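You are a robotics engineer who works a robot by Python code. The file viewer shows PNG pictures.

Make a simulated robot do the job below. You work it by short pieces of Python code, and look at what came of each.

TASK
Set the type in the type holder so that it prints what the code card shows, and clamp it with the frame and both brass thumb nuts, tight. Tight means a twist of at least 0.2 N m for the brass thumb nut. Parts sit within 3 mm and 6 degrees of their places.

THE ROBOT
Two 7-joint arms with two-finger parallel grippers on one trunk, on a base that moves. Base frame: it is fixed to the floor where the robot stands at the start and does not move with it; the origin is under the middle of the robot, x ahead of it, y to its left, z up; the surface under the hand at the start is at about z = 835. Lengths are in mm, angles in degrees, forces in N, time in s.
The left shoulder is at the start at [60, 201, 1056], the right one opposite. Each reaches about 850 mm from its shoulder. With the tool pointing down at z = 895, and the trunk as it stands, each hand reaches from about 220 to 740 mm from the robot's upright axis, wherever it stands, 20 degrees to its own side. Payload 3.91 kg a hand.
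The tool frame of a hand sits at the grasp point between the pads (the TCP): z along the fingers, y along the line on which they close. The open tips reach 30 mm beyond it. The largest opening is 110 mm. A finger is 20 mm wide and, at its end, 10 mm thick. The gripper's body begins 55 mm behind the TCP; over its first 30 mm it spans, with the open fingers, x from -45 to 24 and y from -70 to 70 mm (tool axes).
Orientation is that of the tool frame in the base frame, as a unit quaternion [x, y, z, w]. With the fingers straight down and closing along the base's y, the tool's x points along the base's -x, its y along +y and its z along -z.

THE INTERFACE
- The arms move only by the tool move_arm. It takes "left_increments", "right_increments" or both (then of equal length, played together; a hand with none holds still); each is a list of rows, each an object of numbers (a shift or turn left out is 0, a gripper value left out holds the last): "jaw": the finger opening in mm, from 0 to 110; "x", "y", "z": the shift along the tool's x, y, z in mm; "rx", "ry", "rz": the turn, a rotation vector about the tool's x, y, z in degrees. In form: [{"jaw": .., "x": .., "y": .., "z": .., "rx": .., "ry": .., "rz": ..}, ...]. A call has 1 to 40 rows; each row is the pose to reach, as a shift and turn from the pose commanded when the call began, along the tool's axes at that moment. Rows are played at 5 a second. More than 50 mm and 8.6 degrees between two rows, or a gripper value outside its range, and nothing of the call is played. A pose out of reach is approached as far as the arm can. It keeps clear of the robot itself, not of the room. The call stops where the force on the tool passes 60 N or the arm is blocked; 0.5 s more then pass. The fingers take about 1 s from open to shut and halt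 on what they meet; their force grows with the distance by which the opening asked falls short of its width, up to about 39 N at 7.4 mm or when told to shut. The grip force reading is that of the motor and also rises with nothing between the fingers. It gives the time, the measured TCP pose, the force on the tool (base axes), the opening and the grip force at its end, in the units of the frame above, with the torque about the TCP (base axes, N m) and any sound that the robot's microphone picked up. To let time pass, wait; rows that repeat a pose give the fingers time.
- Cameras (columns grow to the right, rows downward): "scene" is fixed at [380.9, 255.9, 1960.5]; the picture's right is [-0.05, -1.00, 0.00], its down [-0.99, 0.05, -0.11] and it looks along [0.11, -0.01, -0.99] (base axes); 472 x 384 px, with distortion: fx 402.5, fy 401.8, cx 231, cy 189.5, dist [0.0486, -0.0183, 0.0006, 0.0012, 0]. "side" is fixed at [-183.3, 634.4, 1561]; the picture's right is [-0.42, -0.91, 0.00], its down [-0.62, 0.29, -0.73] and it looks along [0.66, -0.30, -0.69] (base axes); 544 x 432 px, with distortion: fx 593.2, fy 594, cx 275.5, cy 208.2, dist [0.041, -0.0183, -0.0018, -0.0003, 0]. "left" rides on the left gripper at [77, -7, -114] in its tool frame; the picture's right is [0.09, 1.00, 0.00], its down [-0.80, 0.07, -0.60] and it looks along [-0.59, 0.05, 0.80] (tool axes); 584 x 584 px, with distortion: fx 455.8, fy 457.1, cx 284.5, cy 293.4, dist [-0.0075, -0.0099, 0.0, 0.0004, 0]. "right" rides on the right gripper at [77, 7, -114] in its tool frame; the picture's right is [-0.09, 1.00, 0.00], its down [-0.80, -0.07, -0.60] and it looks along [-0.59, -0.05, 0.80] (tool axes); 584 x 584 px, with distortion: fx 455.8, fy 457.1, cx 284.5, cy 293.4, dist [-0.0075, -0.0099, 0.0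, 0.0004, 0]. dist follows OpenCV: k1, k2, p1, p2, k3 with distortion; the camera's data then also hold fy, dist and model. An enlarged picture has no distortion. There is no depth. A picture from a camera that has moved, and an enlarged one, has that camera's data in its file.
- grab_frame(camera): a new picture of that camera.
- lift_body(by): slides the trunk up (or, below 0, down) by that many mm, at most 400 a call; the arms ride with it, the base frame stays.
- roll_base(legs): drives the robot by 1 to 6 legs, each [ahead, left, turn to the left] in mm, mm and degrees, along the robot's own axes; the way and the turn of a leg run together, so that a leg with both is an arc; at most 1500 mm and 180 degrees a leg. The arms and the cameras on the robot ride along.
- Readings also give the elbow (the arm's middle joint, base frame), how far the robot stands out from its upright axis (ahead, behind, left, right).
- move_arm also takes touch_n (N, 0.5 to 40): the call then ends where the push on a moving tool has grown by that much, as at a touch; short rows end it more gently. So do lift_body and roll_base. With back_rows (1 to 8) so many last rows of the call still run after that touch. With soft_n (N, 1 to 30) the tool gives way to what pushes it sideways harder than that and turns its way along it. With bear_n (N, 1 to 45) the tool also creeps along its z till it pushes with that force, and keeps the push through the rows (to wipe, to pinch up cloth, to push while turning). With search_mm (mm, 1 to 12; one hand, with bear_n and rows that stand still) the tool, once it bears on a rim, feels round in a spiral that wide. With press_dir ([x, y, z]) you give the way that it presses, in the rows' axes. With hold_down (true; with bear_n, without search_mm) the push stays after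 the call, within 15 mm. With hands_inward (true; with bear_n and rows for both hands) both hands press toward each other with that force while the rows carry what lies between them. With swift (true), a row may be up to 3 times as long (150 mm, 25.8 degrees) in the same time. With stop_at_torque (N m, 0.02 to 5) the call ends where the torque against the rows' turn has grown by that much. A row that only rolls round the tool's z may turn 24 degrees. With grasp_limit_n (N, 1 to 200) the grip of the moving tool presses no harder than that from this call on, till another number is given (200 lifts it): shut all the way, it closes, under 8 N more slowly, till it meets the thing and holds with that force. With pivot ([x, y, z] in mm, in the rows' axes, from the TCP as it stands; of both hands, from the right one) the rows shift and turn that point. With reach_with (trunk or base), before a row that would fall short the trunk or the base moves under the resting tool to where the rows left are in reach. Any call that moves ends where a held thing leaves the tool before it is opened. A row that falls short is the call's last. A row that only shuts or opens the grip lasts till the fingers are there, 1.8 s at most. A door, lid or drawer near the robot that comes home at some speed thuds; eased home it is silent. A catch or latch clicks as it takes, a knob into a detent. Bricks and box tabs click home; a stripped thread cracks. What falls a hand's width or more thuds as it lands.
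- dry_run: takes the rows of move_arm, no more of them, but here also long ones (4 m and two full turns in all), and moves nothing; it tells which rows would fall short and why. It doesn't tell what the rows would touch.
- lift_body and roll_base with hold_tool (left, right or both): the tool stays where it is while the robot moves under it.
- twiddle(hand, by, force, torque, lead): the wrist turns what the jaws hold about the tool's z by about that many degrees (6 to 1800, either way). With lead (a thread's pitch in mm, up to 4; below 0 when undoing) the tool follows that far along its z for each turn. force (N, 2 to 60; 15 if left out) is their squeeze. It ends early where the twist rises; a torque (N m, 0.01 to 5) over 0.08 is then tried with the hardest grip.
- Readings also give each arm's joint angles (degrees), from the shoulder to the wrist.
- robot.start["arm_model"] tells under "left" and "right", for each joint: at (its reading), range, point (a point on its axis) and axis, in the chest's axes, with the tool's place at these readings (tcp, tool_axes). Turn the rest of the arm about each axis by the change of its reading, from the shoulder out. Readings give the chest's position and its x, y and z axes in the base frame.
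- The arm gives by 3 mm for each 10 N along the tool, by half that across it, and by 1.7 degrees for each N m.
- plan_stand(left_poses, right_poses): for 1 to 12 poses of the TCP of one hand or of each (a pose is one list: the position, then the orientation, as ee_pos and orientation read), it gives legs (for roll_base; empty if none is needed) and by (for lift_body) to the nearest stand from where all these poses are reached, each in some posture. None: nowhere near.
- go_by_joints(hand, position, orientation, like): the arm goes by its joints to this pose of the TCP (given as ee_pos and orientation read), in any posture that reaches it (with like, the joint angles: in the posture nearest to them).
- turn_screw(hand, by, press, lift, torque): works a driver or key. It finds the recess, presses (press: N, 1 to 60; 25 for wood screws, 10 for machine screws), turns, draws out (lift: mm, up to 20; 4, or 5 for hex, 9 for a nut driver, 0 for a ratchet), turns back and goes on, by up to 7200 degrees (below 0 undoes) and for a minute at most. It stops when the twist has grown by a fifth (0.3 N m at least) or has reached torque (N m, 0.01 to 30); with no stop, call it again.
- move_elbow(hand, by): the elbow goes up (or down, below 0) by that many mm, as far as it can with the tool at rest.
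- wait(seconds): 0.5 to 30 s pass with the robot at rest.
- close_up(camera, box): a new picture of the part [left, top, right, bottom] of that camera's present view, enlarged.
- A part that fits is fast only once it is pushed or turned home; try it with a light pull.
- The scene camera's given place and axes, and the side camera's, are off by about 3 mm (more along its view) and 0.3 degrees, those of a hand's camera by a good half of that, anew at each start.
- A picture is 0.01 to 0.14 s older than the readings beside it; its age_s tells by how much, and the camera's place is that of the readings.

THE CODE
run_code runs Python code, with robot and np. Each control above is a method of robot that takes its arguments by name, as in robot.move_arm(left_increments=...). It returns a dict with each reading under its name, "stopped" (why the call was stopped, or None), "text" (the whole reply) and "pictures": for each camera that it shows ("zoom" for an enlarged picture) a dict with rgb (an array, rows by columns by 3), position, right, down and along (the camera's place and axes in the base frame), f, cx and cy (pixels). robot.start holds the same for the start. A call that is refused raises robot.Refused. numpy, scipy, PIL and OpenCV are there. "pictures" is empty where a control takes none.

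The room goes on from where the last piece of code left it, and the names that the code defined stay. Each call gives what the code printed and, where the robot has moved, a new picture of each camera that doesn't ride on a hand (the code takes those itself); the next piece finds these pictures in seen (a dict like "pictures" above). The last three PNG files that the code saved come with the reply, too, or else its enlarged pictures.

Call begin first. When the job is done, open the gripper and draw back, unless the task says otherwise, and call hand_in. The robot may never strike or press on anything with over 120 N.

Request:
begin()

```text
The code runs in /workdir/runs/start0.
time_s: 0.0
left_ee_pos: [371.3, 382.3, 1164.4]
left_orientation: [0.0, 1.0, -0.001, -0.001]
left_ft_force: [-0.2, -0.6, 0.1]
left_wrist_torque: [-0.03, 0.0, -0.01]
left_gripper_width: 110.2
left_grip_force: 0.0
left_joint angles: [11.3, 0.8, 0.1, 85.5, -19.7, 89.6, -11.8]
left_elbow: [65.6, 318.6, 1374.4]
right_ee_pos: [445.7, -11.5, 1104.0]
right_orientation: [0.0, 1.0, 0.0, -0.001]
right_ft_force: [0.1, -0.1, 0.6]
right_wrist_torque: [-0.01, 0.0, 0.02]
right_gripper_width: 110.2
right_grip_force: 0.1
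right_joint angles: [-30.7, 31.4, 5.8, 80.3, -19.4, 81.1, 41.2]
right_elbow: [212.2, -216.9, 1356.6]
trunk travel left (down, up): [-500.0, 90.0]
robot x, y, heading: [-1.2, 0.3, -0.2]
stands out: [498.0, 287.0, 453.0, 296.0]
chest position: [1.8, 0.3, 1054.9]
chest axes: [[1.0, 0.0, -0.0015], [0.0, 1.0, -0.0008], [0.0015, 0.0008, 1.0]]
at 0 s; pictures: scene, side
```

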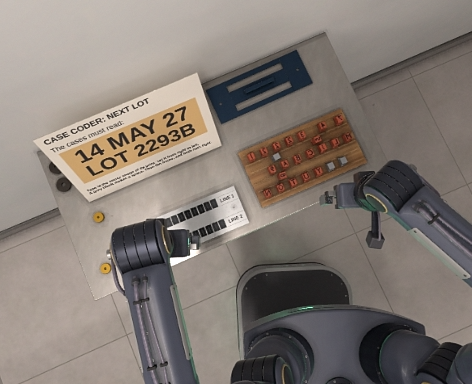

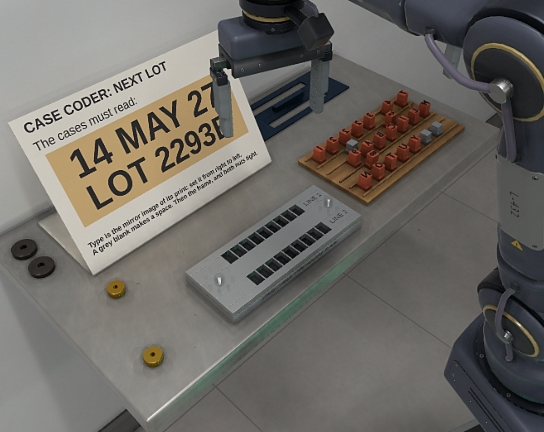

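```python
from PIL import Image
import cv2, json
print(robot.start.keys())
print(robot.start["arm_model"])
def save(p,name):
    Image.fromarray(p['rgb']).save(name)
r=robot.close_up(camera="scene",box=[20,60,240,220]); save(r['pictures']['zoom'],'a.png'); print(r['text']); print({k:v for k,v in r['pictures']['zoom'].items() if k!='rgb'})
r=robot.close_up(camera="scene",box=[230,100,380,220]); save(r['pictures']['zoom'],'b.png')
r=robot.close_up(camera="side",box=[170,170,380,330]); save(r['pictures']['zoom'],'c.png')
```

```text
dict_keys(['stopped', 'text', 'time_s', 'left_ee_pos', 'left_orientation', 'left_ft_force', 'left_wrist_torque', 'left_gripper_width', 'left_grip_force', 'left_joint angles', 'left_elbow', 'right_ee_pos', 'right_orientation', 'right_ft_force', 'right_wrist_torque', 'right_gripper_width', 'right_grip_force', 'right_joint angles', 'right_elbow', 'trunk travel left (down, up)', 'robot x, y, heading', 'stands out', 'chest position', 'chest axes', 'pictures', 'arm_model'])
{'left': {'at': [11.35, 0.76, 0.12, 85.52, -19.65, 89.65, -11.81], 'range': [[-129.0, 129.0], [-84.0, 118.0], [-147.0, 147.0], [2.0, 152.0], [-164.0, 164.0], [-115.0, 115.0], [-172.0, 172.0]], 'point': [[58.6, 145.5, -150.8], [58.4, 200.6, 0.5], [59.6, 235.5, 95.7], [62.3, 317.0, 317.8], [160.1, 337.5, 317.4], [367.7, 380.9, 316.5], [367.9, 381.0, 246.5]], 'axis': [[-0.0014, 0.3422, 0.9397], [-0.1963, 0.9213, -0.3358], [-0.0116, -0.3446, -0.9387], [-0.1942, 0.9217, -0.3359], [-0.9788, -0.2047, 0.004], [-0.2047, 0.9788, 0.0004], [-0.002, -0.0009, 1.0]], 'slides': [False, False, False, False, False, False, False], 'tcp': [368.1, 381.1, 111.5], 'tool_axes': [[-1.0, 0.0, -0.002], [0.0, 1.0, 0.0009], [0.002, 0.0009, -1.0]]}, 'right': {'at': [-30.73, 31.45, 5.81, 80.3, -19.38, 81.11, 41.17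], 'range': [[-129.0, 129.0], [-84.0, 118.0], [-147.0, 147.0], [2.0, 152.0], [-164.0, 164.0], [-115.0, 115.0], [-172.0, 172.0]], 'point': [[58.6, -146.9, -151.0], [58.4, -202.2, 0.2], [103.8, -206.6, 90.7], [209.5, -216.7, 302.1], [283.8, -151.7, 286.9], [441.7, -13.7, 254.6], [441.8, -13.6, 184.6]], 'axis': [[0.0014, 0.3436, -0.9391], [-0.5115, 0.8072, 0.2946], [0.4471, -0.0428, 0.8935], [-0.5831, 0.7435, 0.3274], [0.744, 0.6506, -0.1525], [-0.6584, 0.7527, -0.0005], [0.0019, 0.001, -1.0]], 'slides': [False, False, False, False, False, False, False], 'tcp': [442.1, -13.5, 49.6], 'tool_axes': [[-1.0, -0.0001, -0.0019], [-0.0001, 1.0, 0.001], [0.0019, 0.001, -1.0]]}}
2.17 times; it has an f, cx and cy of its own
{'position': array([ 380.9,  255.9, 1960.5]), 'right': array([-0.0486, -0.9988,  0.    ]), 'down': array([-0.9925,  0.0483, -0.1122]), 'along': array([ 0.112 , -0.0055, -0.9937]), 'f': 871.8, 'cx': 452.4, 'cy': 298.1, 'age_s': 0.087}
at 0 s; pictures: a.png, b.png, c.png
```

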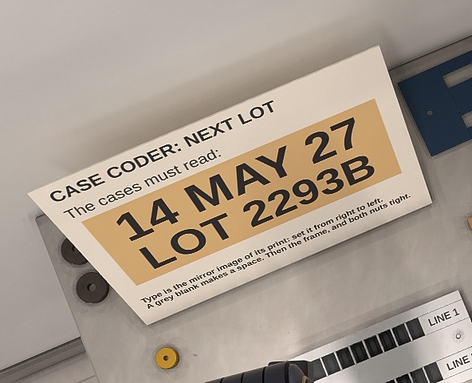

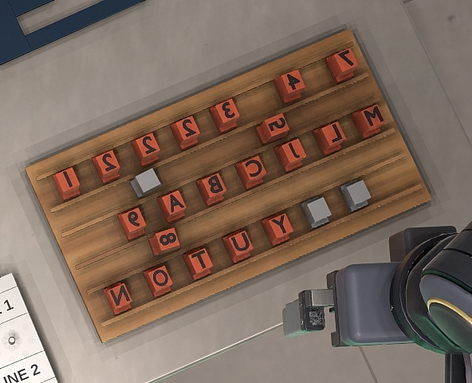

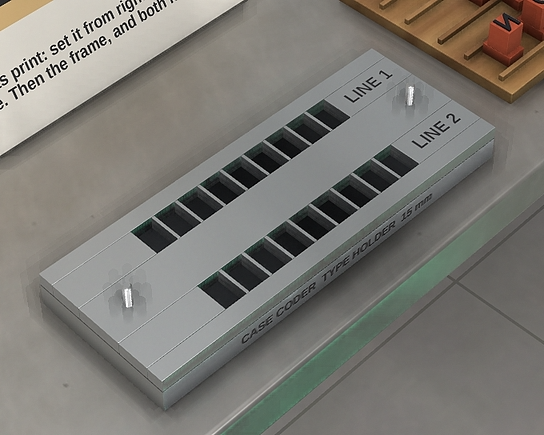

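```python
from scipy.spatial.transform import Rotation as Rot
np.set_printoptions(precision=2,suppress=True,linewidth=160)
print({k:v for k,v in robot.start['pictures']['scene'].items() if k!='rgb'})
def camK(p):
    return np.array([[p['f'],0,p['cx']],[0,p.get('fy',p['f']),p['cy']],[0,0,1.]]), np.array(p.get('dist',[0,0,0,0,0]),float)
def camR(p):
    return np.array([p['right'],p['down'],p['along']],float).T
def ray(p,u,v):
    K,d=camK(p)
    n=cv2.undistortPoints(np.array([[[u,v]]],float),K,d)[0,0]
    w=camR(p)@np.array([n[0],n[1],1.]); return w/np.linalg.norm(w)
def bp(p,u,v,z):
    w=ray(p,u,v); o=np.array(p['position'],float); return o+w*(z-o[2])/w[2]
def proj(p,P):
    K,d=camK(p); P=np.atleast_2d(np.array(P,float))
    c=(P-np.array(p['position']))@camR(p)
    return cv2.projectPoints(c.reshape(-1,1,3),np.zeros(3),np.zeros(3),K,d)[0].reshape(-1,2)
def tri(obs):
    A=np.zeros((3,3));b=np.zeros(3)
    for p,u,v in obs:
        w=ray(p,u,v);M=np.eye(3)-np.outer(w,w);A+=M;b+=M@np.array(p['position'])
    return np.linalg.solve(A,b)
S0=robot.start['pictures']['scene']; D0=robot.start['pictures']['side']
for n,(u,v,z) in dict(tray1=(238,153,845),tray2=(342,108,845),tray3=(368,162,845),tray4=(263,209,845),nutA=(98,216,845),nutB=(105,268,845),hold1=(234,186,860),hold2=(248,222,860),frame1=(206,90,840),frame2=(297,50,840),frame3=(312,83,840),frame4=(221,123,840),tab1=(325,32,835),tab2=(95,300,835),tab3=(36,158,835),blk=(63,184,840)).items():
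    print(n,bp(S0,u,v,z))
print(tri([(S0,98,216),(D0,116,287)]),tri([(S0,105,268),(D0,153,355)]))
pl=robot.grab_frame(camera='left')['pictures']['left'];pr=robot.grab_frame(camera='right')['pictures']['right']
print({k:v for k,v in pl.items() if k!='rgb'})
save(pl,'a.png');save(pr,'b.png')
```

```text
{'position': array([ 380.9,  255.9, 1960.5]), 'right': array([-0.05, -1.  ,  0.  ]), 'down': array([-0.99,  0.05, -0.11]), 'along': array([ 0.11, -0.01, -0.99]), 'f': 402.5, 'cx': 231.0, 'cy': 189.5, 'fy': 401.8, 'dist': array([ 0.05, -0.02,  0.  ,  0.  ,  0.  ]), 'model': 'radial', 'age_s': 0.087}
tray1 [609.2 225.  845. ]
tray2 [724.26 -76.04 845.  ]
tray3 [ 565.46 -136.08  845.  ]
tray4 [447.9  163.79 845.  ]
nutA [450.99 619.56 845.  ]
nutB [308.85 601.85 845.  ]
hold1 [514.24 241.08 860.  ]
hold2 [413.52 207.89 860.  ]
frame1 [798.7  307.54 840.  ]
frame2 [904.76  39.21 840.  ]
frame3 [803.98   2.47 840.  ]
frame4 [699.54 268.93 840.  ]
tab1 [957.05 -46.34 835.  ]
tab2 [224.45 632.47 835.  ]
tab3 [623.81 793.51 835.  ]
blk [545.51 716.8  840.  ]
[449.96 617.21 843.94] [307.81 599.26 845.35]
{'position': array([ 295.5,  376.5, 1280.5]), 'right': array([-0.09,  1.  , -0.  ]), 'down': array([0.8 , 0.07, 0.59]), 'along': array([ 0.59,  0.05, -0.8 ]), 'f': 455.8, 'cx': 284.5, 'cy': 293.4, 'fy': 457.1, 'dist': array([-0.01, -0.01,  0.  ,  0.  ,  0.  ]), 'model': 'radial', 'age_s': 0.079}
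at 0 s; pictures: a.png, b.png
```

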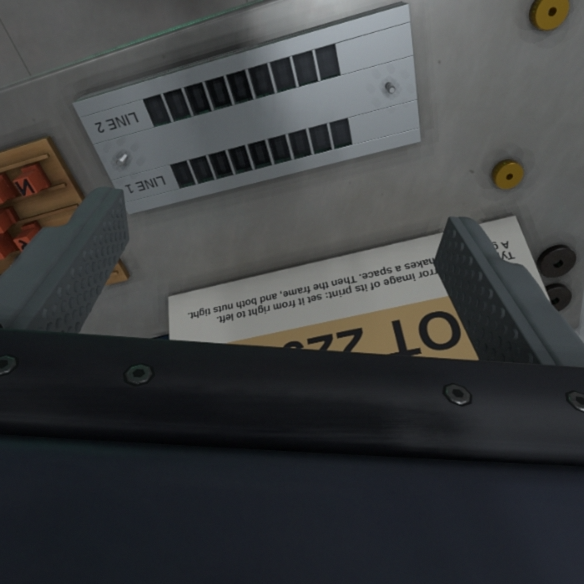

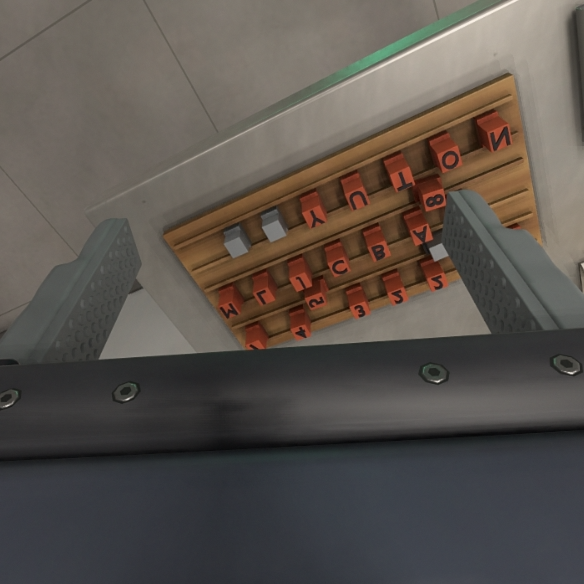

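```python
ST=dict(robot.start)
def upd(r):
    for k,v in r.items():
        if k not in('pictures',): ST[k]=v
    return r
def cur(h):
    return np.array(ST[h+'_ee_pos'],float), Rot.from_quat(ST[h+'_orientation'])
RD=Rot.from_quat([0,1,0,0])
def Rz(a): return Rot.from_euler('z',a,degrees=True)
def down(yaw,tilt=0):
    return Rz(yaw)*RD*Rot.from_euler('y',tilt,degrees=True)
def mkrows(h,wps,step=40,astep=8,jaw=None,base=None):
    p0,R0=cur(h) if base is None else base
    rows=[];pp,RR=p0,R0
    for wp in wps:
        p,R=np.array(wp[0],float),wp[1]
        if R is None: R=RR
        dv=(RR.inv()*R).as_rotvec()
        n=max(1,int(np.ceil(max(np.linalg.norm(p-pp)/step,np.degrees(np.linalg.norm(dv))/astep))))
        for i in range(1,n+1):
            pi=pp+(p-pp)*i/n; Ri=RR*Rot.from_rotvec(dv*i/n)
            d=R0.inv().apply(pi-p0); rv=np.degrees((R0.inv()*Ri).as_rotvec())
            row=dict(x=float(d[0]),y=float(d[1]),z=float(d[2]),rx=float(rv[0]),ry=float(rv[1]),rz=float(rv[2]))
            if jaw is not None: row['jaw']=float(jaw)
            rows.append(row)
        pp,RR=p,R
    return rows
def show(h,r=None):
    p,R=cur(h); m=R.as_matrix()
    print(h,'t',ST['time_s'],'pos',p,'yaw %.2f'%np.degrees(np.arctan2(-m[0,1],m[1,1])),'z',np.round(m[:,2]*57.3,2),'F',ST[h+'_ft_force'],'w',ST[h+'_gripper_width'],'gf',ST[h+'_grip_force'],'stop',ST.get('stopped'))
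def dry(h,wps):
    rows=mkrows(h,wps,step=100,astep=30)
    return robot.dry_run(**{h+'_increments':rows})['text']
TH=21.4
ef=np.array([np.cos(np.radians(TH)),np.sin(np.radians(TH)),0]); er=np.array([ef[1],-ef[0],0]); ez=np.array([0,0,1.])
for h in('left','right'):
  for yaw in (TH-90,TH+90):
    for nm,P in dict(t7=(690,-50,880),t1=(590,190,880),tblank=(570,-70,880),h1=(480,280,880),h2=(370,400,880)).items():
        print(h,yaw,nm,dry(h,[(P,down(yaw))])[:300])
```

```text
left -68.6 t7 left hand would fall short: row 7 (row 7: the arm would meet the other arm; short by 54.0 mm and 6.0 degrees; no clear posture reaches the last pose from here; it does with the base 71.0 mm ahead and -71.0 to the left; it does with the tool turned by [-12.0, -27.0, 0.0] degrees about the base axes; 
left -68.6 t1 every row is in reach
left -68.6 tblank left hand would fall short: row 6 (row 6: the arm would meet the other arm; short by 81.0 mm and 10.0 degrees; no clear posture reaches the last pose from here; it does with the base 0.0 mm ahead and -100.0 to the left; it does with the tool turned by [-14.0, 6.0, 0.0] degrees about the base axes; w
left -68.6 h1 every row is in reach
left -68.6 h2 every row is in reach
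left 111.4 t7 left hand would fall short: row 7 (row 7: the arm would meet the other arm; short by 64.0 mm and 12.0 degrees; no clear posture reaches the last pose from here; it does with the base 71.0 mm ahead and -71.0 to the left; it does with the tool turned by [-12.0, -27.0, 0.0] degrees about the base axes;
left 111.4 t1 every row is in reach
left 111.4 tblank left hand would fall short: row 5, 6 (row 5: the arm would meet the other arm; short by 53.0 mm and 10.0 degrees; no clear posture reaches the last pose from here; it does with the base 71.0 mm ahead and 71.0 to the left; it does with the tool turned by [-28.0, -11.0, 0.0] degrees about the base axe
left 111.4 h1 every row is in reach
left 111.4 h2 every row is in reach
right -68.6 t7 every row is in reach
right -68.6 t1 right hand would fall short: row 4 (row 4: joint 4 at its end (1 is at the shoulder); short by 9.0 mm and 2.0 degrees; no clear posture reaches the last pose from here; it does with the base 100.0 mm ahead and 0.0 to the left; it does with the tool turned by [27.0, -12.0, 0.0] degrees about the base
right -68.6 tblank every row is in reach
right -68.6 h1 every row is in reach
right -68.6 h2 right hand would fall short: row 4, 5 (row 4: the arm would meet the other arm; short by 52.0 mm and 8.0 degrees; no clear posture reaches the last pose from here; it does with the base 71.0 mm ahead and 71.0 to the left; it does with the tool turned by [27.0, -12.0, 0.0] degrees about the base axes
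right 111.4 t7 every row is in reach
right 111.4 t1 right hand would fall short: row 4 (row 4: joint 4 at its end (1 is at the shoulder); short by 10.0 mm and 3.0 degrees; no clear posture reaches the last pose from here; it does with the base 100.0 mm ahead and 0.0 to the left; it does with the tool turned by [11.0, -28.0, 0.0] degrees about the bas
right 111.4 tblank every row is in reach
right 111.4 h1 every row is in reach
right 111.4 h2 right hand would fall short: row 4, 5 (row 4: the arm would meet the other arm; short by 51.0 mm and 11.0 degrees; no clear posture reaches the last pose from here; it does with the base 71.0 mm ahead and 71.0 to the left; it does with the tool turned by [11.0, -28.0, 0.0] degrees about the base axe
at 0 s; pictures: scene, side
```

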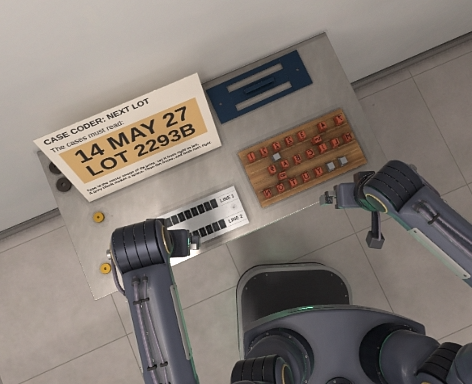

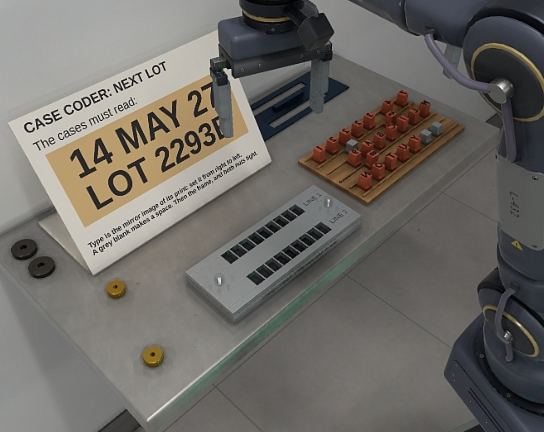

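```python
print('card top',tri([(S0,33,139),(D0,8,123)]),'card bottom',tri([(S0,89,201),(D0,93,275)]),tri([(S0,221,146),(D0,272,163)]))
r=upd(robot.roll_base(legs=[[0,0,21.5],[100,30,0]]))
print(r['text'])
```

```text
card top [ 618.06  689.76 1062.  ] card bottom [493.53 643.74 838.55] [632.27 270.19 837.2 ]
time_s: 2.7
left_ee_pos: [283.5, 559.1, 1163.9]
left_orientation: [-0.189, 0.982, -0.001, -0.002]
left_ft_force: [0.3, 0.1, 0.6]
left_wrist_torque: [-0.04, 0.0, -0.01]
left_gripper_width: 110.2
left_grip_force: 0.1
left_joint angles: [11.4, 0.9, 0.1, 85.4, -19.6, 89.7, -11.8]
left_elbow: [23.6, 383.1, 1373.7]
right_ee_pos: [499.6, 220.4, 1103.7]
right_orientation: [-0.189, 0.982, -0.001, -0.002]
right_ft_force: [0.0, 0.1, -0.7]
right_wrist_torque: [-0.02, 0.01, 0.01]
right_gripper_width: 110.2
right_grip_force: 0.0
right_joint angles: [-30.7, 31.5, 5.8, 80.1, -19.4, 81.3, 41.1]
right_elbow: [357.2, -55.0, 1360.0]
trunk travel left (down, up): [-500.0, 90.0]
robot x, y, heading: [82.8, 63.5, 22.0]
stands out: [500.0, 287.0, 453.0, 296.0]
chest position: [81.3, 66.8, 1055.9]
chest axes: [[0.9286, 0.371, -0.002], [-0.371, 0.9286, -0.0009], [0.0015, 0.0016, 1.0]]
at 3 s; pictures: scene, side
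```

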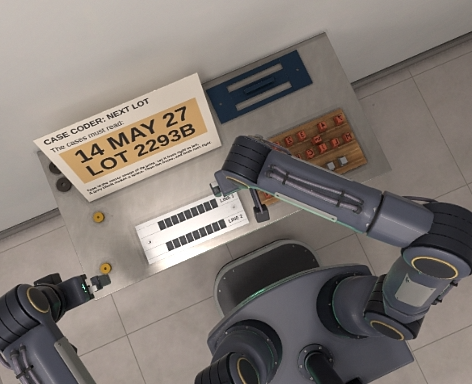

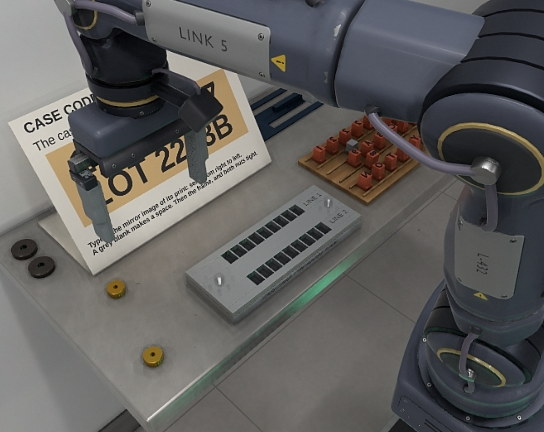

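```python
def T(r,f,z): return er*r+ef*f+ez*z
def iT(P):
    P=np.asarray(P,float); return np.stack([P@er,P@ef,P[...,2]],-1)
def go(h,wps,jaw=None,step=40,astep=8,hold=0,**kw):
    rows=mkrows(h,wps,step,astep,jaw)
    rows+= [dict(rows[-1]) for _ in range(hold)]
    r=upd(robot.move_arm(**{h+'_increments':rows},**kw))
    if r['stopped']: print('STOPPED',r['stopped'])
    return r
def sh(h):
    p,R=cur(h); m=R.as_matrix()
    print(h,'t',ST['time_s'],'T',iT(p),'yaw %.2f'%(np.degrees(np.arctan2(-m[0,1],m[1,1]))-TH),'lean',np.round(iT(m[:,2])[:2]*57.3,2),'F',iT(np.array(ST[h+'_ft_force'])),'w',ST[h+'_gripper_width'],'gf',ST[h+'_grip_force'],'stop',ST.get('stopped'))
LOG=[]
def snap(h,name=None,box=None):
    r=robot.grab_frame(camera=h) if box is None else robot.close_up(camera=h,box=[int(b) for b in box])
    p=r['pictures'][h if box is None else 'zoom']
    if h in('left','right'):
        p['tcp'],p['R']=cur(h); p['hand']=h
    LOG.append(p)
    if name: save(p,name)
    return p
print(iT(cur('right')[0]),iT(cur('left')[0]))
r=go('right',[(T(150,500,1010),down(TH))])
print(r['text']); print(r['pictures'].keys())
sh('right')
pT1=snap('right','a.png')
print({k:(v.tolist() if hasattr(v,'tolist') else v) for k,v in pT1.items() if k not in('rgb','R')})
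z=snap('right','b.png',[60,0,360,300]);z=snap('right','c.png',[260,0,560,300])
```

```text
[ -22.91  545.57 1103.7 ] [-417.11  467.96 1163.9 ]
time_s: 5.0
left_ee_pos: [283.3, 556.9, 1165.2]
left_orientation: [-0.189, 0.982, 0.0, -0.001]
left_ft_force: [0.1, -0.8, 0.5]
left_wrist_torque: [-0.04, 0.01, 0.02]
left_gripper_width: 110.2
left_grip_force: 0.1
left_joint angles: [11.4, 0.9, 0.1, 85.4, -19.6, 89.7, -11.8]
left_elbow: [22.6, 382.0, 1372.8]
right_ee_pos: [517.4, 40.0, 1011.6]
right_orientation: [-0.185, 0.983, 0.001, 0.0]
right_ft_force: [-0.1, 0.3, -0.3]
right_wrist_torque: [0.02, 0.02, 0.01]
right_gripper_width: 110.2
right_grip_force: 0.1
right_joint angles: [-12.8, 15.3, -1.4, 110.0, -22.1, 60.8, 23.9]
right_elbow: [327.9, -151.9, 1371.6]
right joints allow a turn about the tool's z of: [230.0, -240.0]
trunk travel left (down, up): [-500.0, 90.0]
robot x, y, heading: [82.7, 63.4, 22.0]
stands out: [450.0, 287.0, 452.0, 361.0]
chest position: [80.6, 66.0, 1056.8]
chest axes: [[0.9286, 0.3711, -0.0013], [-0.3711, 0.9286, -0.0004], [0.0011, 0.0008, 1.0]]
dict_keys([])
right t 5.0 T [ 151.55  496.32 1011.6 ] yaw -0.08 lean [-0.11  0.02] F [-0.32  0.02 -0.3 ] w 110.2 gf 0.1 stop None
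{'position': [443.0, 20.5, 1127.6], 'right': [-0.2791, 0.9602, 0.0013], 'down': [0.7722, 0.2237, 0.5946], 'along': [0.5707, 0.1669, -0.8041], 'f': 455.8, 'cx': 284.5, 'cy': 293.4, 'fy': 457.1, 'dist': [-0.0075, -0.0099, 0.0, 0.0004, 0.0], 'model': 'radial', 'age_s': 0.089, 'tcp': [517.4, 40.0, 1011.6], 'hand': 'right'}
at 5 s; pictures: scene, side, a.png, b.png, c.png
```

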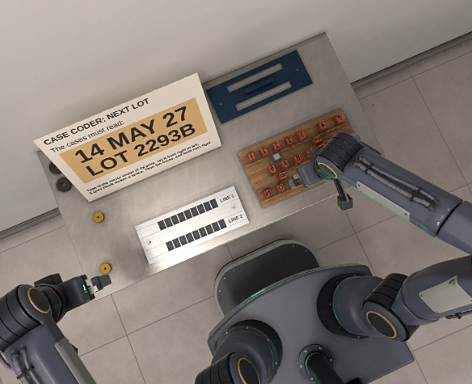

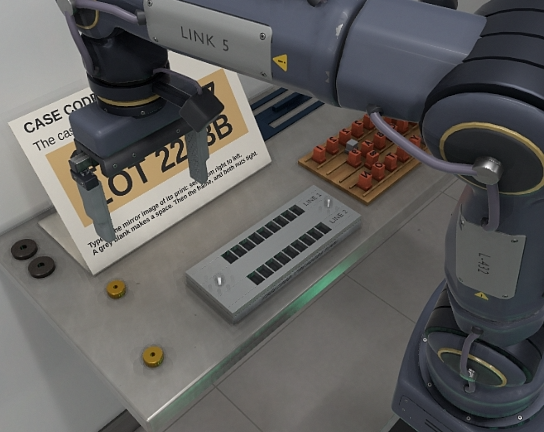

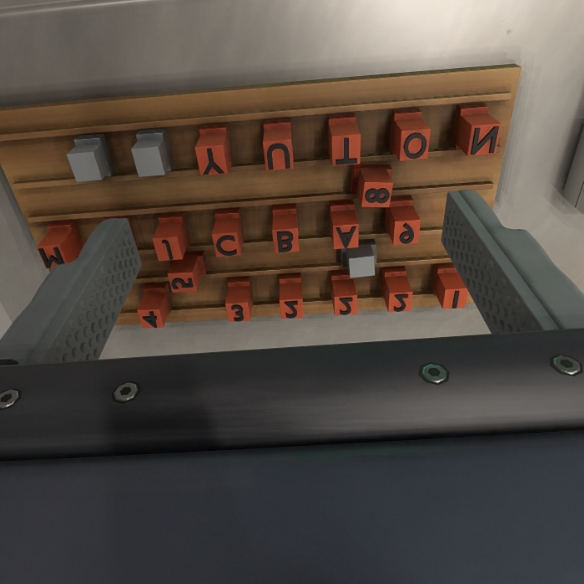

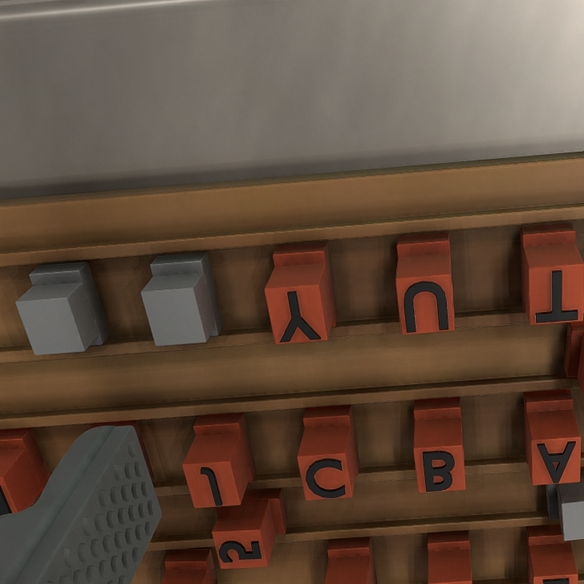

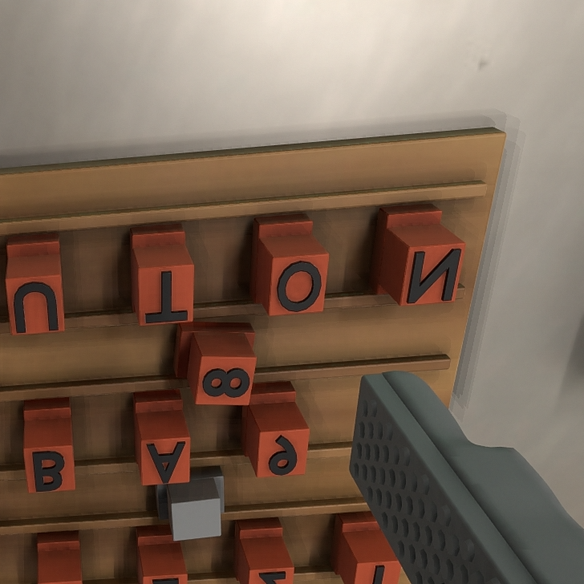

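```python
def ortho(p,z,r0,r1,f0,f1,s=3,grid=None):
    rs=np.arange(r0,r1,1/s)+0.5/s; fs=np.arange(f1,f0,-1/s)-0.5/s
    RR,FF=np.meshgrid(rs,fs)
    P=RR[...,None]*er+FF[...,None]*ef+z*ez
    c=(P.reshape(-1,3)-np.array(p['position']))@camR(p)
    K,d=camK(p); x=c[:,0]/c[:,2]; y=c[:,1]/c[:,2]; r2=x*x+y*y
    k=1+d[0]*r2+d[1]*r2*r2
    xd=x*k+2*d[2]*x*y+d[3]*(r2+2*x*x); yd=y*k+d[2]*(r2+2*y*y)+2*d[3]*x*y
    u=(K[0,0]*xd+K[0,2]).reshape(RR.shape).astype(np.float32); v=(K[1,1]*yd+K[1,2]).reshape(RR.shape).astype(np.float32)
    im=cv2.remap(p['rgb'],u,v,cv2.INTER_CUBIC)
    if grid:
        im=im.copy()
        for g in np.arange(np.ceil(r0/grid)*grid,r1,grid):
            x=int((g-r0)*s); cv2.line(im,(x,0),(x,8),(0,255,255),1); cv2.putText(im,'%d'%g,(x+2,18),0,0.35,(0,255,255),1)
        for g in np.arange(np.ceil(f0/grid)*grid,f1,grid):
            y=int((f1-g)*s); cv2.line(im,(0,y),(8,y),(0,255,255),1); cv2.putText(im,'%d'%g,(10,y+4),0,0.35,(0,255,255),1)
    return im
def sv(im,name): Image.fromarray(im).save(name)
go('right',[(T(170,560,1010),down(TH))],hold=1); sh('right')
pT2=snap('right')
go('right',[(T(200,560,1000),down(TH+90))],hold=1); sh('right')
pT3=snap('right','b.png')
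go('right',[(T(290,560,1000),down(TH+90))],hold=1); sh('right')
pT4=snap('right','c.png')
sv(ortho(pT2,868,0,350,460,670,3,20),'a.png')
```

```text
right t 6.0 T [ 170.57  561.58 1010.4 ] yaw 0.03 lean [0.13 0.09] F [ 0.37  0.39 -0.6 ] w 110.2 gf 0.0 stop None
right t 9.0 T [199.42 559.83 998.8 ] yaw 90.20 lean [-0.09 -0.06] F [ 0.34 -0.24  0.7 ] w 110.2 gf 0.0 stop None
right t 10.2 T [290.57 561.38 997.1 ] yaw 90.20 lean [-0.09 -0.06] F [0.3  0.21 0.  ] w 110.2 gf 0.0 stop None
at 10 s; pictures: scene, side, b.png, c.png, a.png
```

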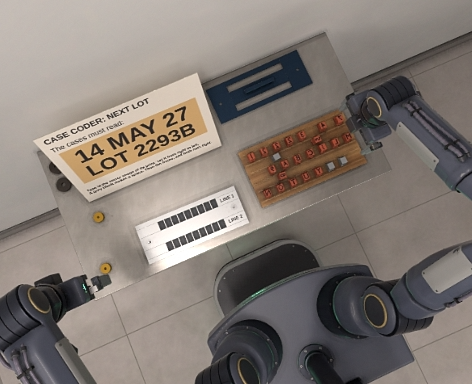

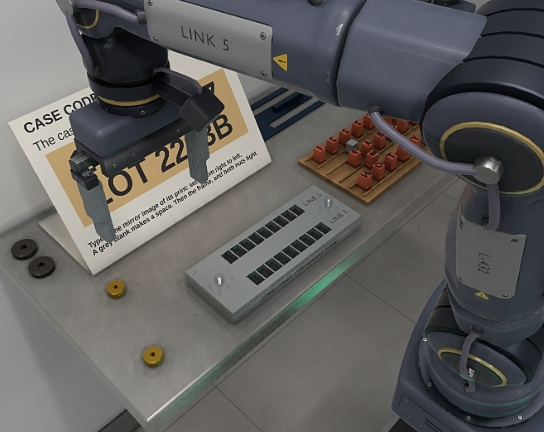

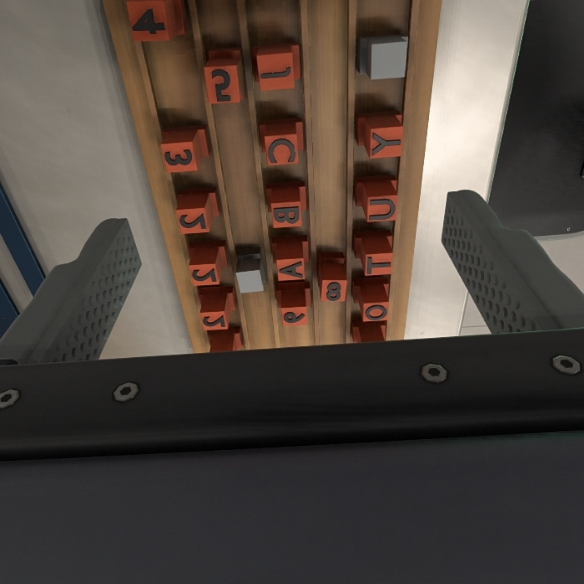

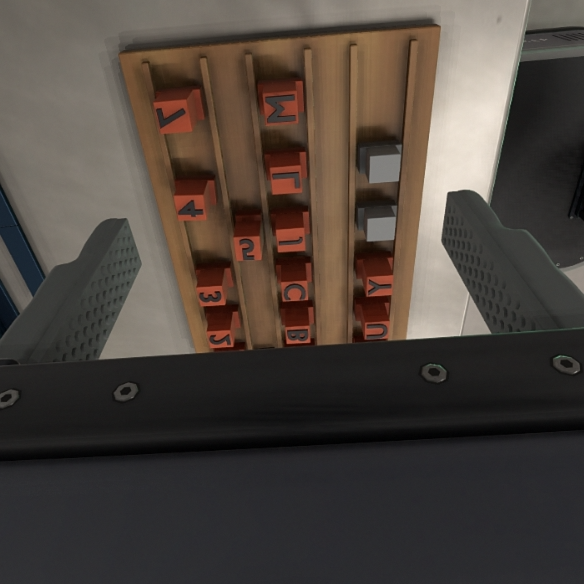

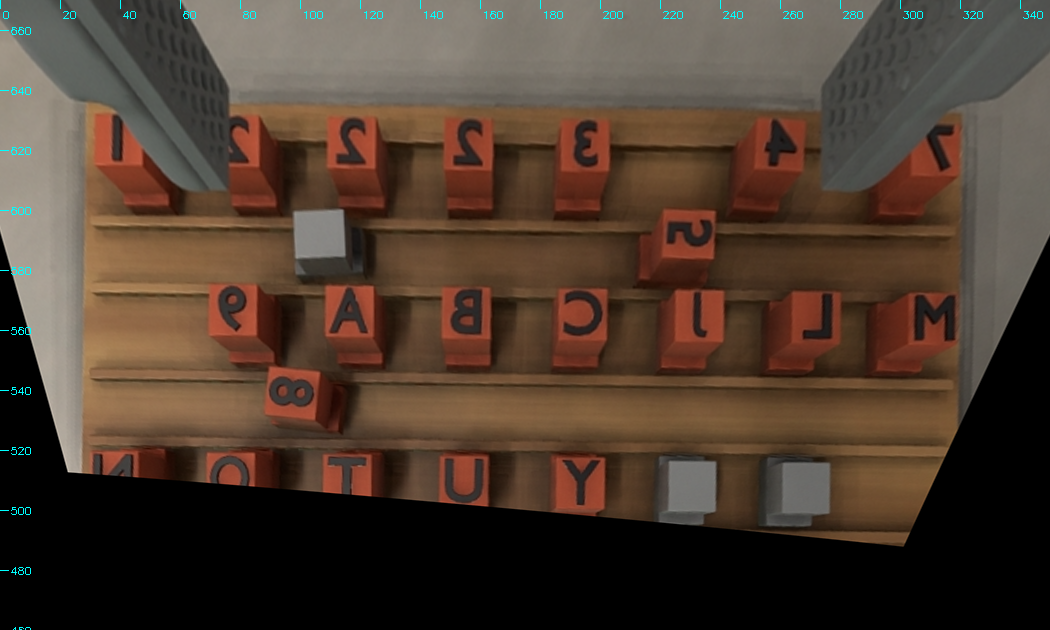

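```python
print(dry('left',[(T(-600,330,1130),down(TH+30))]))
go('left',[(T(-600,330,1130),down(TH+30))]); sh('left')
go('right',[(T(-100,520,1000),down(TH+90))],hold=1); sh('right')
pH1=snap('right','a.png')
go('right',[(T(-150,520,950),down(TH+90))],hold=1); sh('right')
pH2=snap('right','b.png')
z=snap('right','c.png',[180,0,420,240])
```

```text
every row is in reach
left t 12.5 T [-600.86  329.34 1130.9 ] yaw 30.14 lean [ 0.01 -0.11] F [-0.51  0.63  0.5 ] w 110.2 gf 0.0 stop None
right t 15.2 T [-102.8   521.25 1001.6 ] yaw 89.38 lean [0.1  0.06] F [ 0.52  0.23 -0.6 ] w 110.2 gf 0.1 stop None
right t 16.2 T [-148.84  519.42  949.8 ] yaw 89.95 lean [ 0.32 -0.06] F [-0.07 -0.72 -0.7 ] w 110.2 gf 0.0 stop None
at 16 s; pictures: scene, side, a.png, b.png, c.png
```

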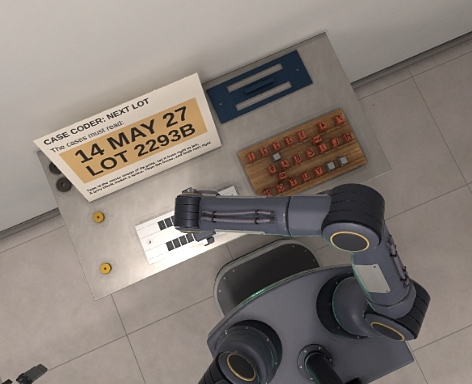

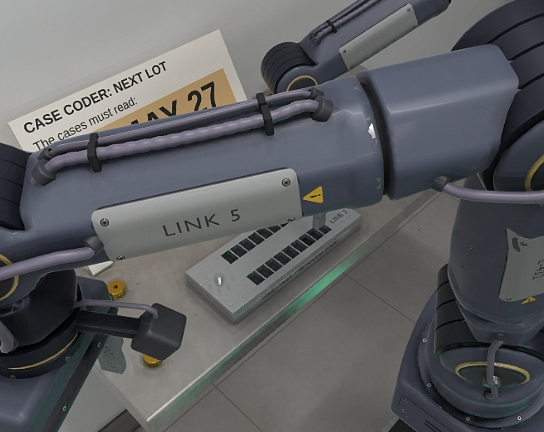

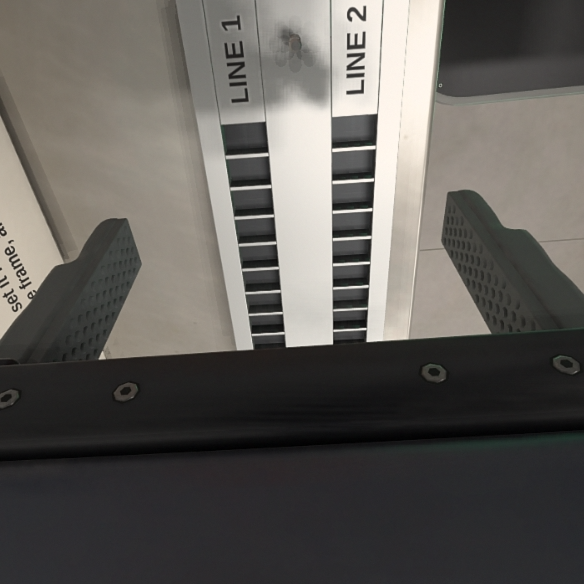

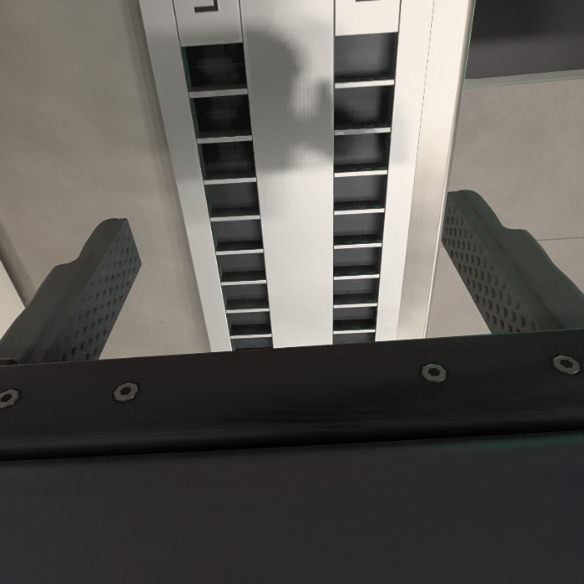

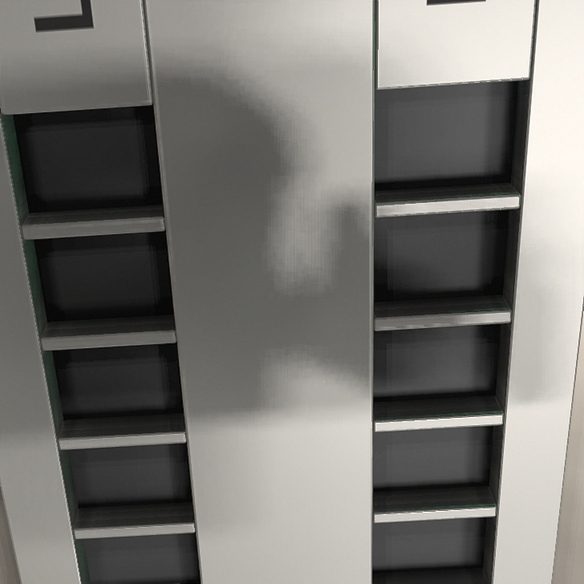

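```python
HV=[pH1,pH2]
go('right',[(T(-190,500,930),down(TH+90))],hold=1); sh('right'); HV.append(snap('right'))
go('right',[(T(-160,500,960),down(TH+45))],hold=1); sh('right'); HV.append(snap('right'))
go('right',[(T(-175,500,1000),down(TH))],hold=1); sh('right'); HV.append(snap('right','a.png'))
go('right',[(T(-175,505,930),down(TH))],hold=1); sh('right'); HV.append(snap('right','b.png'))
go('right',[(T(-190,500,960),down(TH-45))],hold=1); sh('right'); HV.append(snap('right'))
go('right',[(T(-210,515,950),down(TH-90))],hold=1); sh('right'); HV.append(snap('right','c.png'))
go('right',[(T(-160,515,930),down(TH-90))],hold=1); sh('right'); HV.append(snap('right'))
print(ST['text'])
```

```text
right t 17.1 T [-188.96  499.27  929.9 ] yaw 89.95 lean [-0.06  0.09] F [-0.15 -0.37  0.6 ] w 110.2 gf 0.0 stop None
right t 18.6 T [-160.56  499.09  959.  ] yaw 45.19 lean [0. 0.] F [ 0.06 -0.13  0.1 ] w 110.2 gf 0.0 stop None
right t 20.8 T [-173.62  501.96  999.7 ] yaw 0.50 lean [-0.02 -0.11] F [-0.22 -0.02 -0.1 ] w 110.2 gf 0.1 stop None
right t 21.9 T [-174.75  507.56  931.  ] yaw -0.08 lean [-0.32  0.18] F [1.11 0.1  0.  ] w 110.2 gf 0.0 stop None
right t 23.4 T [-190.11  496.6   961.4 ] yaw -45.17 lean [ 0.03 -0.16] F [ 0.06 -0.13  0.1 ] w 110.2 gf 0.1 stop None
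right t 24.9 T [-211.59  515.23  948.9 ] yaw -90.21 lean [ 0.19 -0.28] F [-0.72 -0.47 -0.1 ] w 110.2 gf 0.1 stop None
right t 26.0 T [-160.96  515.9   928.9 ] yaw -90.12 lean [0.06 0.73] F [ 0.13  0.6  -0.4 ] w 110.2 gf 0.1 stop None
time_s: 26.0
left_ee_pos: [89.0, 680.1, 1131.1]
left_orientation: [-0.435, 0.901, 0.0, -0.002]
left_ft_force: [-0.2, -0.1, -1.0]
left_wrist_torque: [0.01, -0.02, -0.01]
left_gripper_width: 110.2
left_grip_force: 0.2
left_joint angles: [31.4, -1.0, -22.8, 81.4, -12.1, 83.1, -24.7]
left_elbow: [14.1, 376.0, 1372.5]
right_ee_pos: [421.6, 338.1, 928.9]
right_orientation: [0.564, 0.825, 0.005, 0.004]
right_ft_force: [0.6, 0.1, -0.4]
right_wrist_torque: [-0.01, -0.02, -0.02]
right_gripper_width: 110.2
right_grip_force: 0.1
right_joint angles: [-58.7, 57.8, -24.8, 82.8, 7.0, 55.8, 128.0]
right_elbow: [287.4, 111.1, 1308.9]
right joints allow a turn about the tool's z of: [80.0, -340.0]
trunk travel left (down, up): [-500.0, 90.0]
robot x, y, heading: [82.7, 63.4, 22.0]
stands out: [488.0, 287.0, 635.0, 295.0]
chest position: [81.9, 68.1, 1055.5]
chest axes: [[0.9286, 0.3712, -0.0012], [-0.3712, 0.9286, -0.0017], [0.0005, 0.002, 1.0]]
at 26 s; pictures: scene, side, a.png, b.png, c.png
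```

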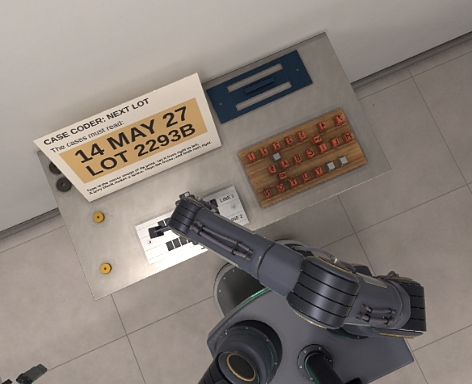

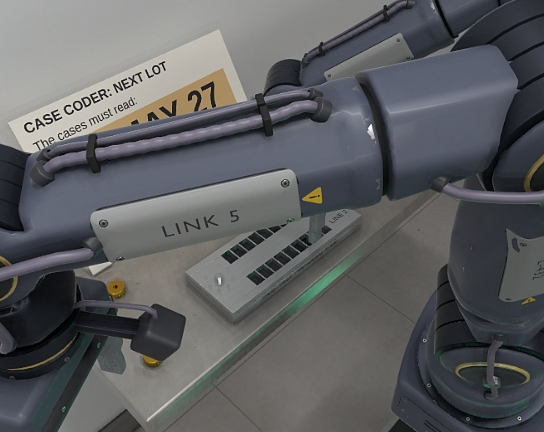

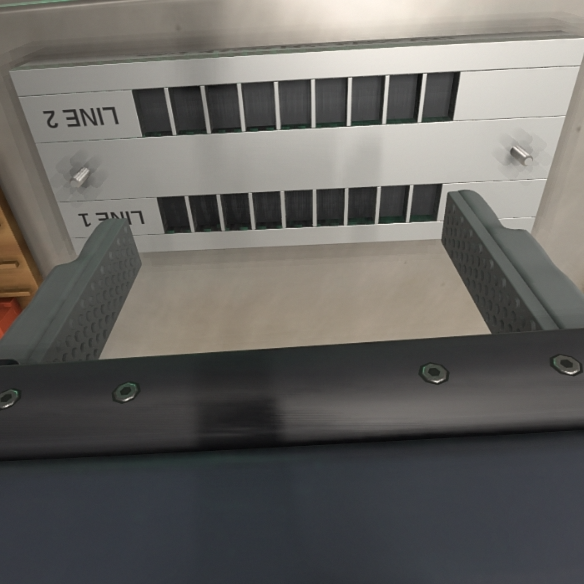

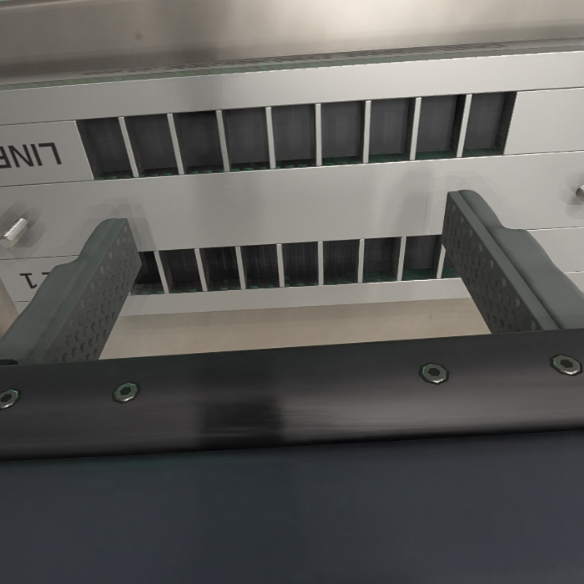

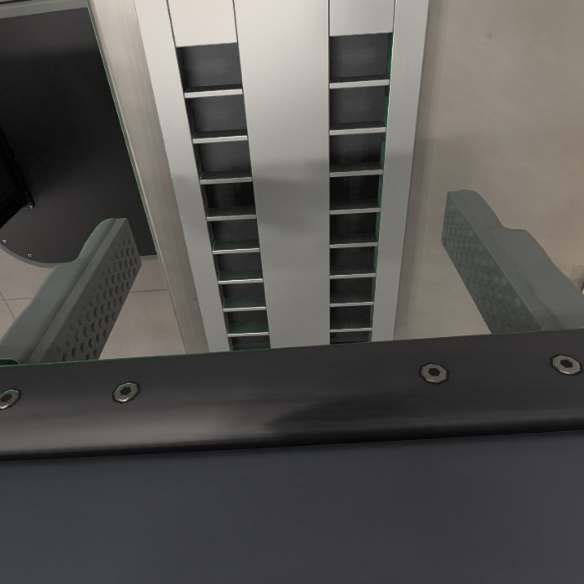

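```python
print(iT(tri([(HV[4],132,90),(HV[0],377,114),(HV[5],76,121),(HV[1],400,33)])))
print(iT(tri([(HV[4],142,137),(HV[0],332,117),(HV[5],95,181),(HV[1],334,36)])))
print(iT(tri([(HV[4],461,71),(HV[7],176,47),(HV[5],517,91)])))
print(iT(tri([(HV[4],454,121),(HV[7],236,43),(HV[5],504,154)])))
print(iT(tri([(HV[4],157,197),(HV[0],266,121),(HV[1],244,42)])))
print(iT(tri([(HV[4],442,183),(HV[7],329,36)])))
ims=[ortho(HV[i],860,-320,-20,450,580,2,20) for i in (0,1,3,4,6,7)]
sv(np.vstack([np.hstack(ims[i:i+2]) for i in (0,2,4)]),'a.png')
```

```text
[-98.63 471.26 868.54]
[-97.67 495.36 868.16]
[-265.42  477.05  866.2 ]
[-264.68  500.69  867.62]
[-96.36 529.76 867.64]
[-263.48  536.25  865.22]
at 26 s; pictures: a.png
```

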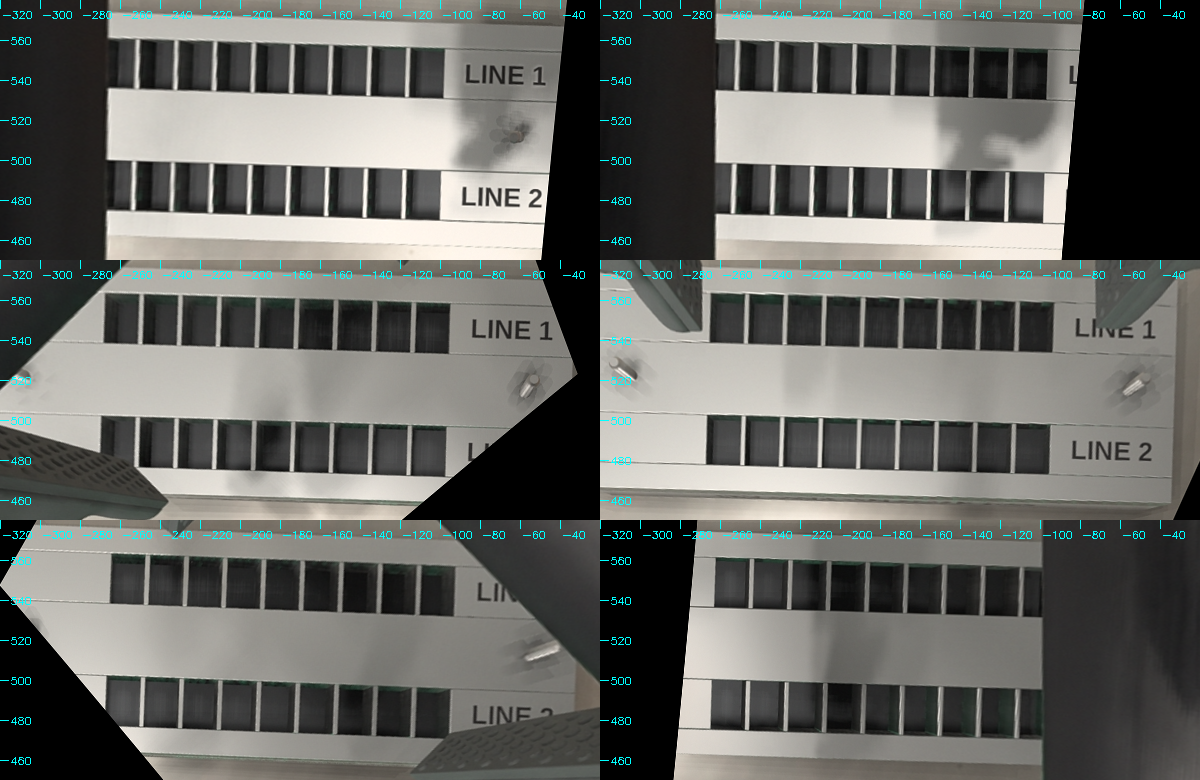

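```python
from scipy.optimize import least_squares
from scipy.ndimage import map_coordinates, gaussian_filter1d
CAL={'right':np.zeros(6),'left':np.zeros(6)}
def corr(p,c=None):
    # corrected camera: c = rotvec(deg) and shift(mm) in tool axes
    if c is None: c=CAL[p['hand']]
    q=dict(p); R=p['R']
    dR=R*Rot.from_rotvec(np.radians(c[:3]))*R.inv()
    for k in('right','down','along'): q[k]=dR.apply(np.array(p[k],float))
    q['position']=np.array(p['position'],float)+R.apply(c[3:6])
    return q
def fproj(p,P):
    c=(np.asarray(P,float)-np.array(p['position']))@camR(p)
    K,d=camK(p); x=c[...,0]/c[...,2]; y=c[...,1]/c[...,2]; r2=x*x+y*y
    k=1+d[0]*r2+d[1]*r2*r2
    xd=x*k+2*d[2]*x*y+d[3]*(r2+2*x*x); yd=y*k+d[2]*(r2+2*y*y)+2*d[3]*x*y
    return np.stack([K[0,0]*xd+K[0,2],K[1,1]*yd+K[1,2]],-1)
def fbp(p,uv,z):
    K,d=camK(p)
    n=cv2.undistortPoints(np.asarray(uv,float).reshape(-1,1,2),K,d).reshape(-1,2)
    w=np.c_[n,np.ones(len(n))]@camR(p).T; o=np.array(p['position'],float)
    return o+w*((z-o[2])/w[:,2])[:,None]
MR=np.ones((584,584),np.uint8)
cv2.fillPoly(MR,[np.array([(0,300),(45,255),(70,245),(95,210),(135,210),(150,265),(112,350),(480,322),(434,245),(440,182),(480,182),(510,220),(535,222),(584,275),(584,584),(0,584)])],0)
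MR[:4]=0;MR[:,:4]=0;MR[:,-4:]=0
def hax(H):
    a=np.radians(H[3]); u=er*np.cos(a)+ef*np.sin(a); v=-er*np.sin(a)+ef*np.cos(a); return T(H[0],H[1],H[2]),u,v
def edges(H):
    # returns list (kind, local point, local normal (pocket -> outside), id)
    pt,w,l,sep=H[4:8]; out=[]
    for li,sg in((0,1),(1,-1)):
        for k in range(9):
            cx=(4-k)*pt; cy=sg*sep/2
            for s in(-1,1):
                for t in(-7,0,7): out.append((cx+s*w/2,cy+t,s,0))
                for t in(-4,4): out.append((cx+t,cy+s*l/2,0,s))
    return np.array(out)
def measure(p,H,rng=3.5,mask=MR,c=None):
    q=corr(p,c); o,u,v=hax(H); E=edges(H)
    ts=np.arange(-rng,rng+.01,0.1)
    g=p['rgb'].astype(float)[...,0]
    res=[]
    for i,(x,y,nx,ny) in enumerate(E):
        n=u*nx+v*ny; tt=u*ny+v*nx
        P=o+u*x+v*y+ts[:,None,None]*n+np.linspace(-1.5,1.5,5)[None,:,None]*tt
        uv=fproj(q,P)
        if uv.min()<0 or uv.max()>583: continue
        if mask is not None and not mask[uv[...,1].astype(int),uv[...,0].astype(int)].all(): continue
        I=map_coordinates(g,[uv[...,1],uv[...,0]],order=1).mean(1)
        d=gaussian_filter1d(I,2.5,order=1)
        j=d.argmax()
        if j<2 or j>len(ts)-3 or d[j]<2: continue
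        dj=0.5*(d[j-1]-d[j+1])/(d[j-1]-2*d[j]+d[j+1])
        res.append((i,*fproj(q,o+u*x+v*y+(ts[j]+dj*0.1)*n)))
    return np.array(res)
def resid1(p,m,H,c=None):
    o,u,v=hax(H); E=edges(H)[m[:,0].astype(int)]
    P=fbp(corr(p,c),m[:,1:],H[2])-o
    return (P@u-E[:,0])*E[:,2]+(P@v-E[:,1])*E[:,3]
H=np.array([-180.5,515.5,866,-2.0,18.8,16.8,24,59.]); c=np.zeros(6)
for it in range(4):
    M=[measure(p,H,4 if it<1 else 2,c=c) for p in HV]
    f=lambda x: np.concatenate([resid1(p,m,x[:8],x[8:]) for p,m in zip(HV,M)]+[x[8:11]/0.2*0.5,x[11:]/2*0.5])
    s=least_squares(f,np.r_[H,c],loss='soft_l1',f_scale=0.2); H,c=s.x[:8],s.x[8:]
    print(H,c,np.std(s.fun),[len(m) for m in M])
for p,m in zip(HV,M):
    E=edges(H)[m[:,0].astype(int)]; r=resid1(p,m,H,c)
    print(np.std(r).round(2),'du',np.median((r*E[:,2])[E[:,2]!=0]).round(2),'dv',np.median((r*E[:,3])[E[:,3]!=0]).round(2))
```

```text
[-180.47  515.25  842.54   -1.81   19.16   16.96   24.91   60.37] [-0.61  0.21  0.01  1.05 -2.49 19.72] 0.7335355149143203 [160, 157, 150, 170, 177, 158, 172, 157, 133]
[-180.47  515.25  842.71   -1.81   19.16   16.97   24.91   60.36] [-0.61  0.21  0.01  1.01 -2.51 19.59] 0.702833981376195 [164, 159, 150, 172, 177, 161, 170, 158, 133]
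[-180.47  515.25  842.67   -1.81   19.16   16.96   24.91   60.36] [-0.61  0.21  0.01  1.01 -2.52 19.62] 0.7025756180213729 [164, 159, 150, 171, 177, 161, 170, 158, 133]
[-180.47  515.25  842.67   -1.81   19.16   16.96   24.91   60.36] [-0.61  0.21  0.01  1.01 -2.52 19.62] 0.7025654736082001 [164, 159, 150, 171, 177, 161, 170, 158, 133]
0.45 du -0.56 dv -0.07
0.47 du -0.02 dv -0.53
0.46 du 0.27 dv -0.1
0.39 du 0.44 dv 0.24
0.21 du 0.21 dv 0.0
0.98 du 0.02 dv 1.55
1.21 du -1.51 dv -0.64
0.5 du -0.35 dv 0.06
0.91 du 1.21 dv 0.01
at 26 s; pictures: none, as the robot has not moved
```

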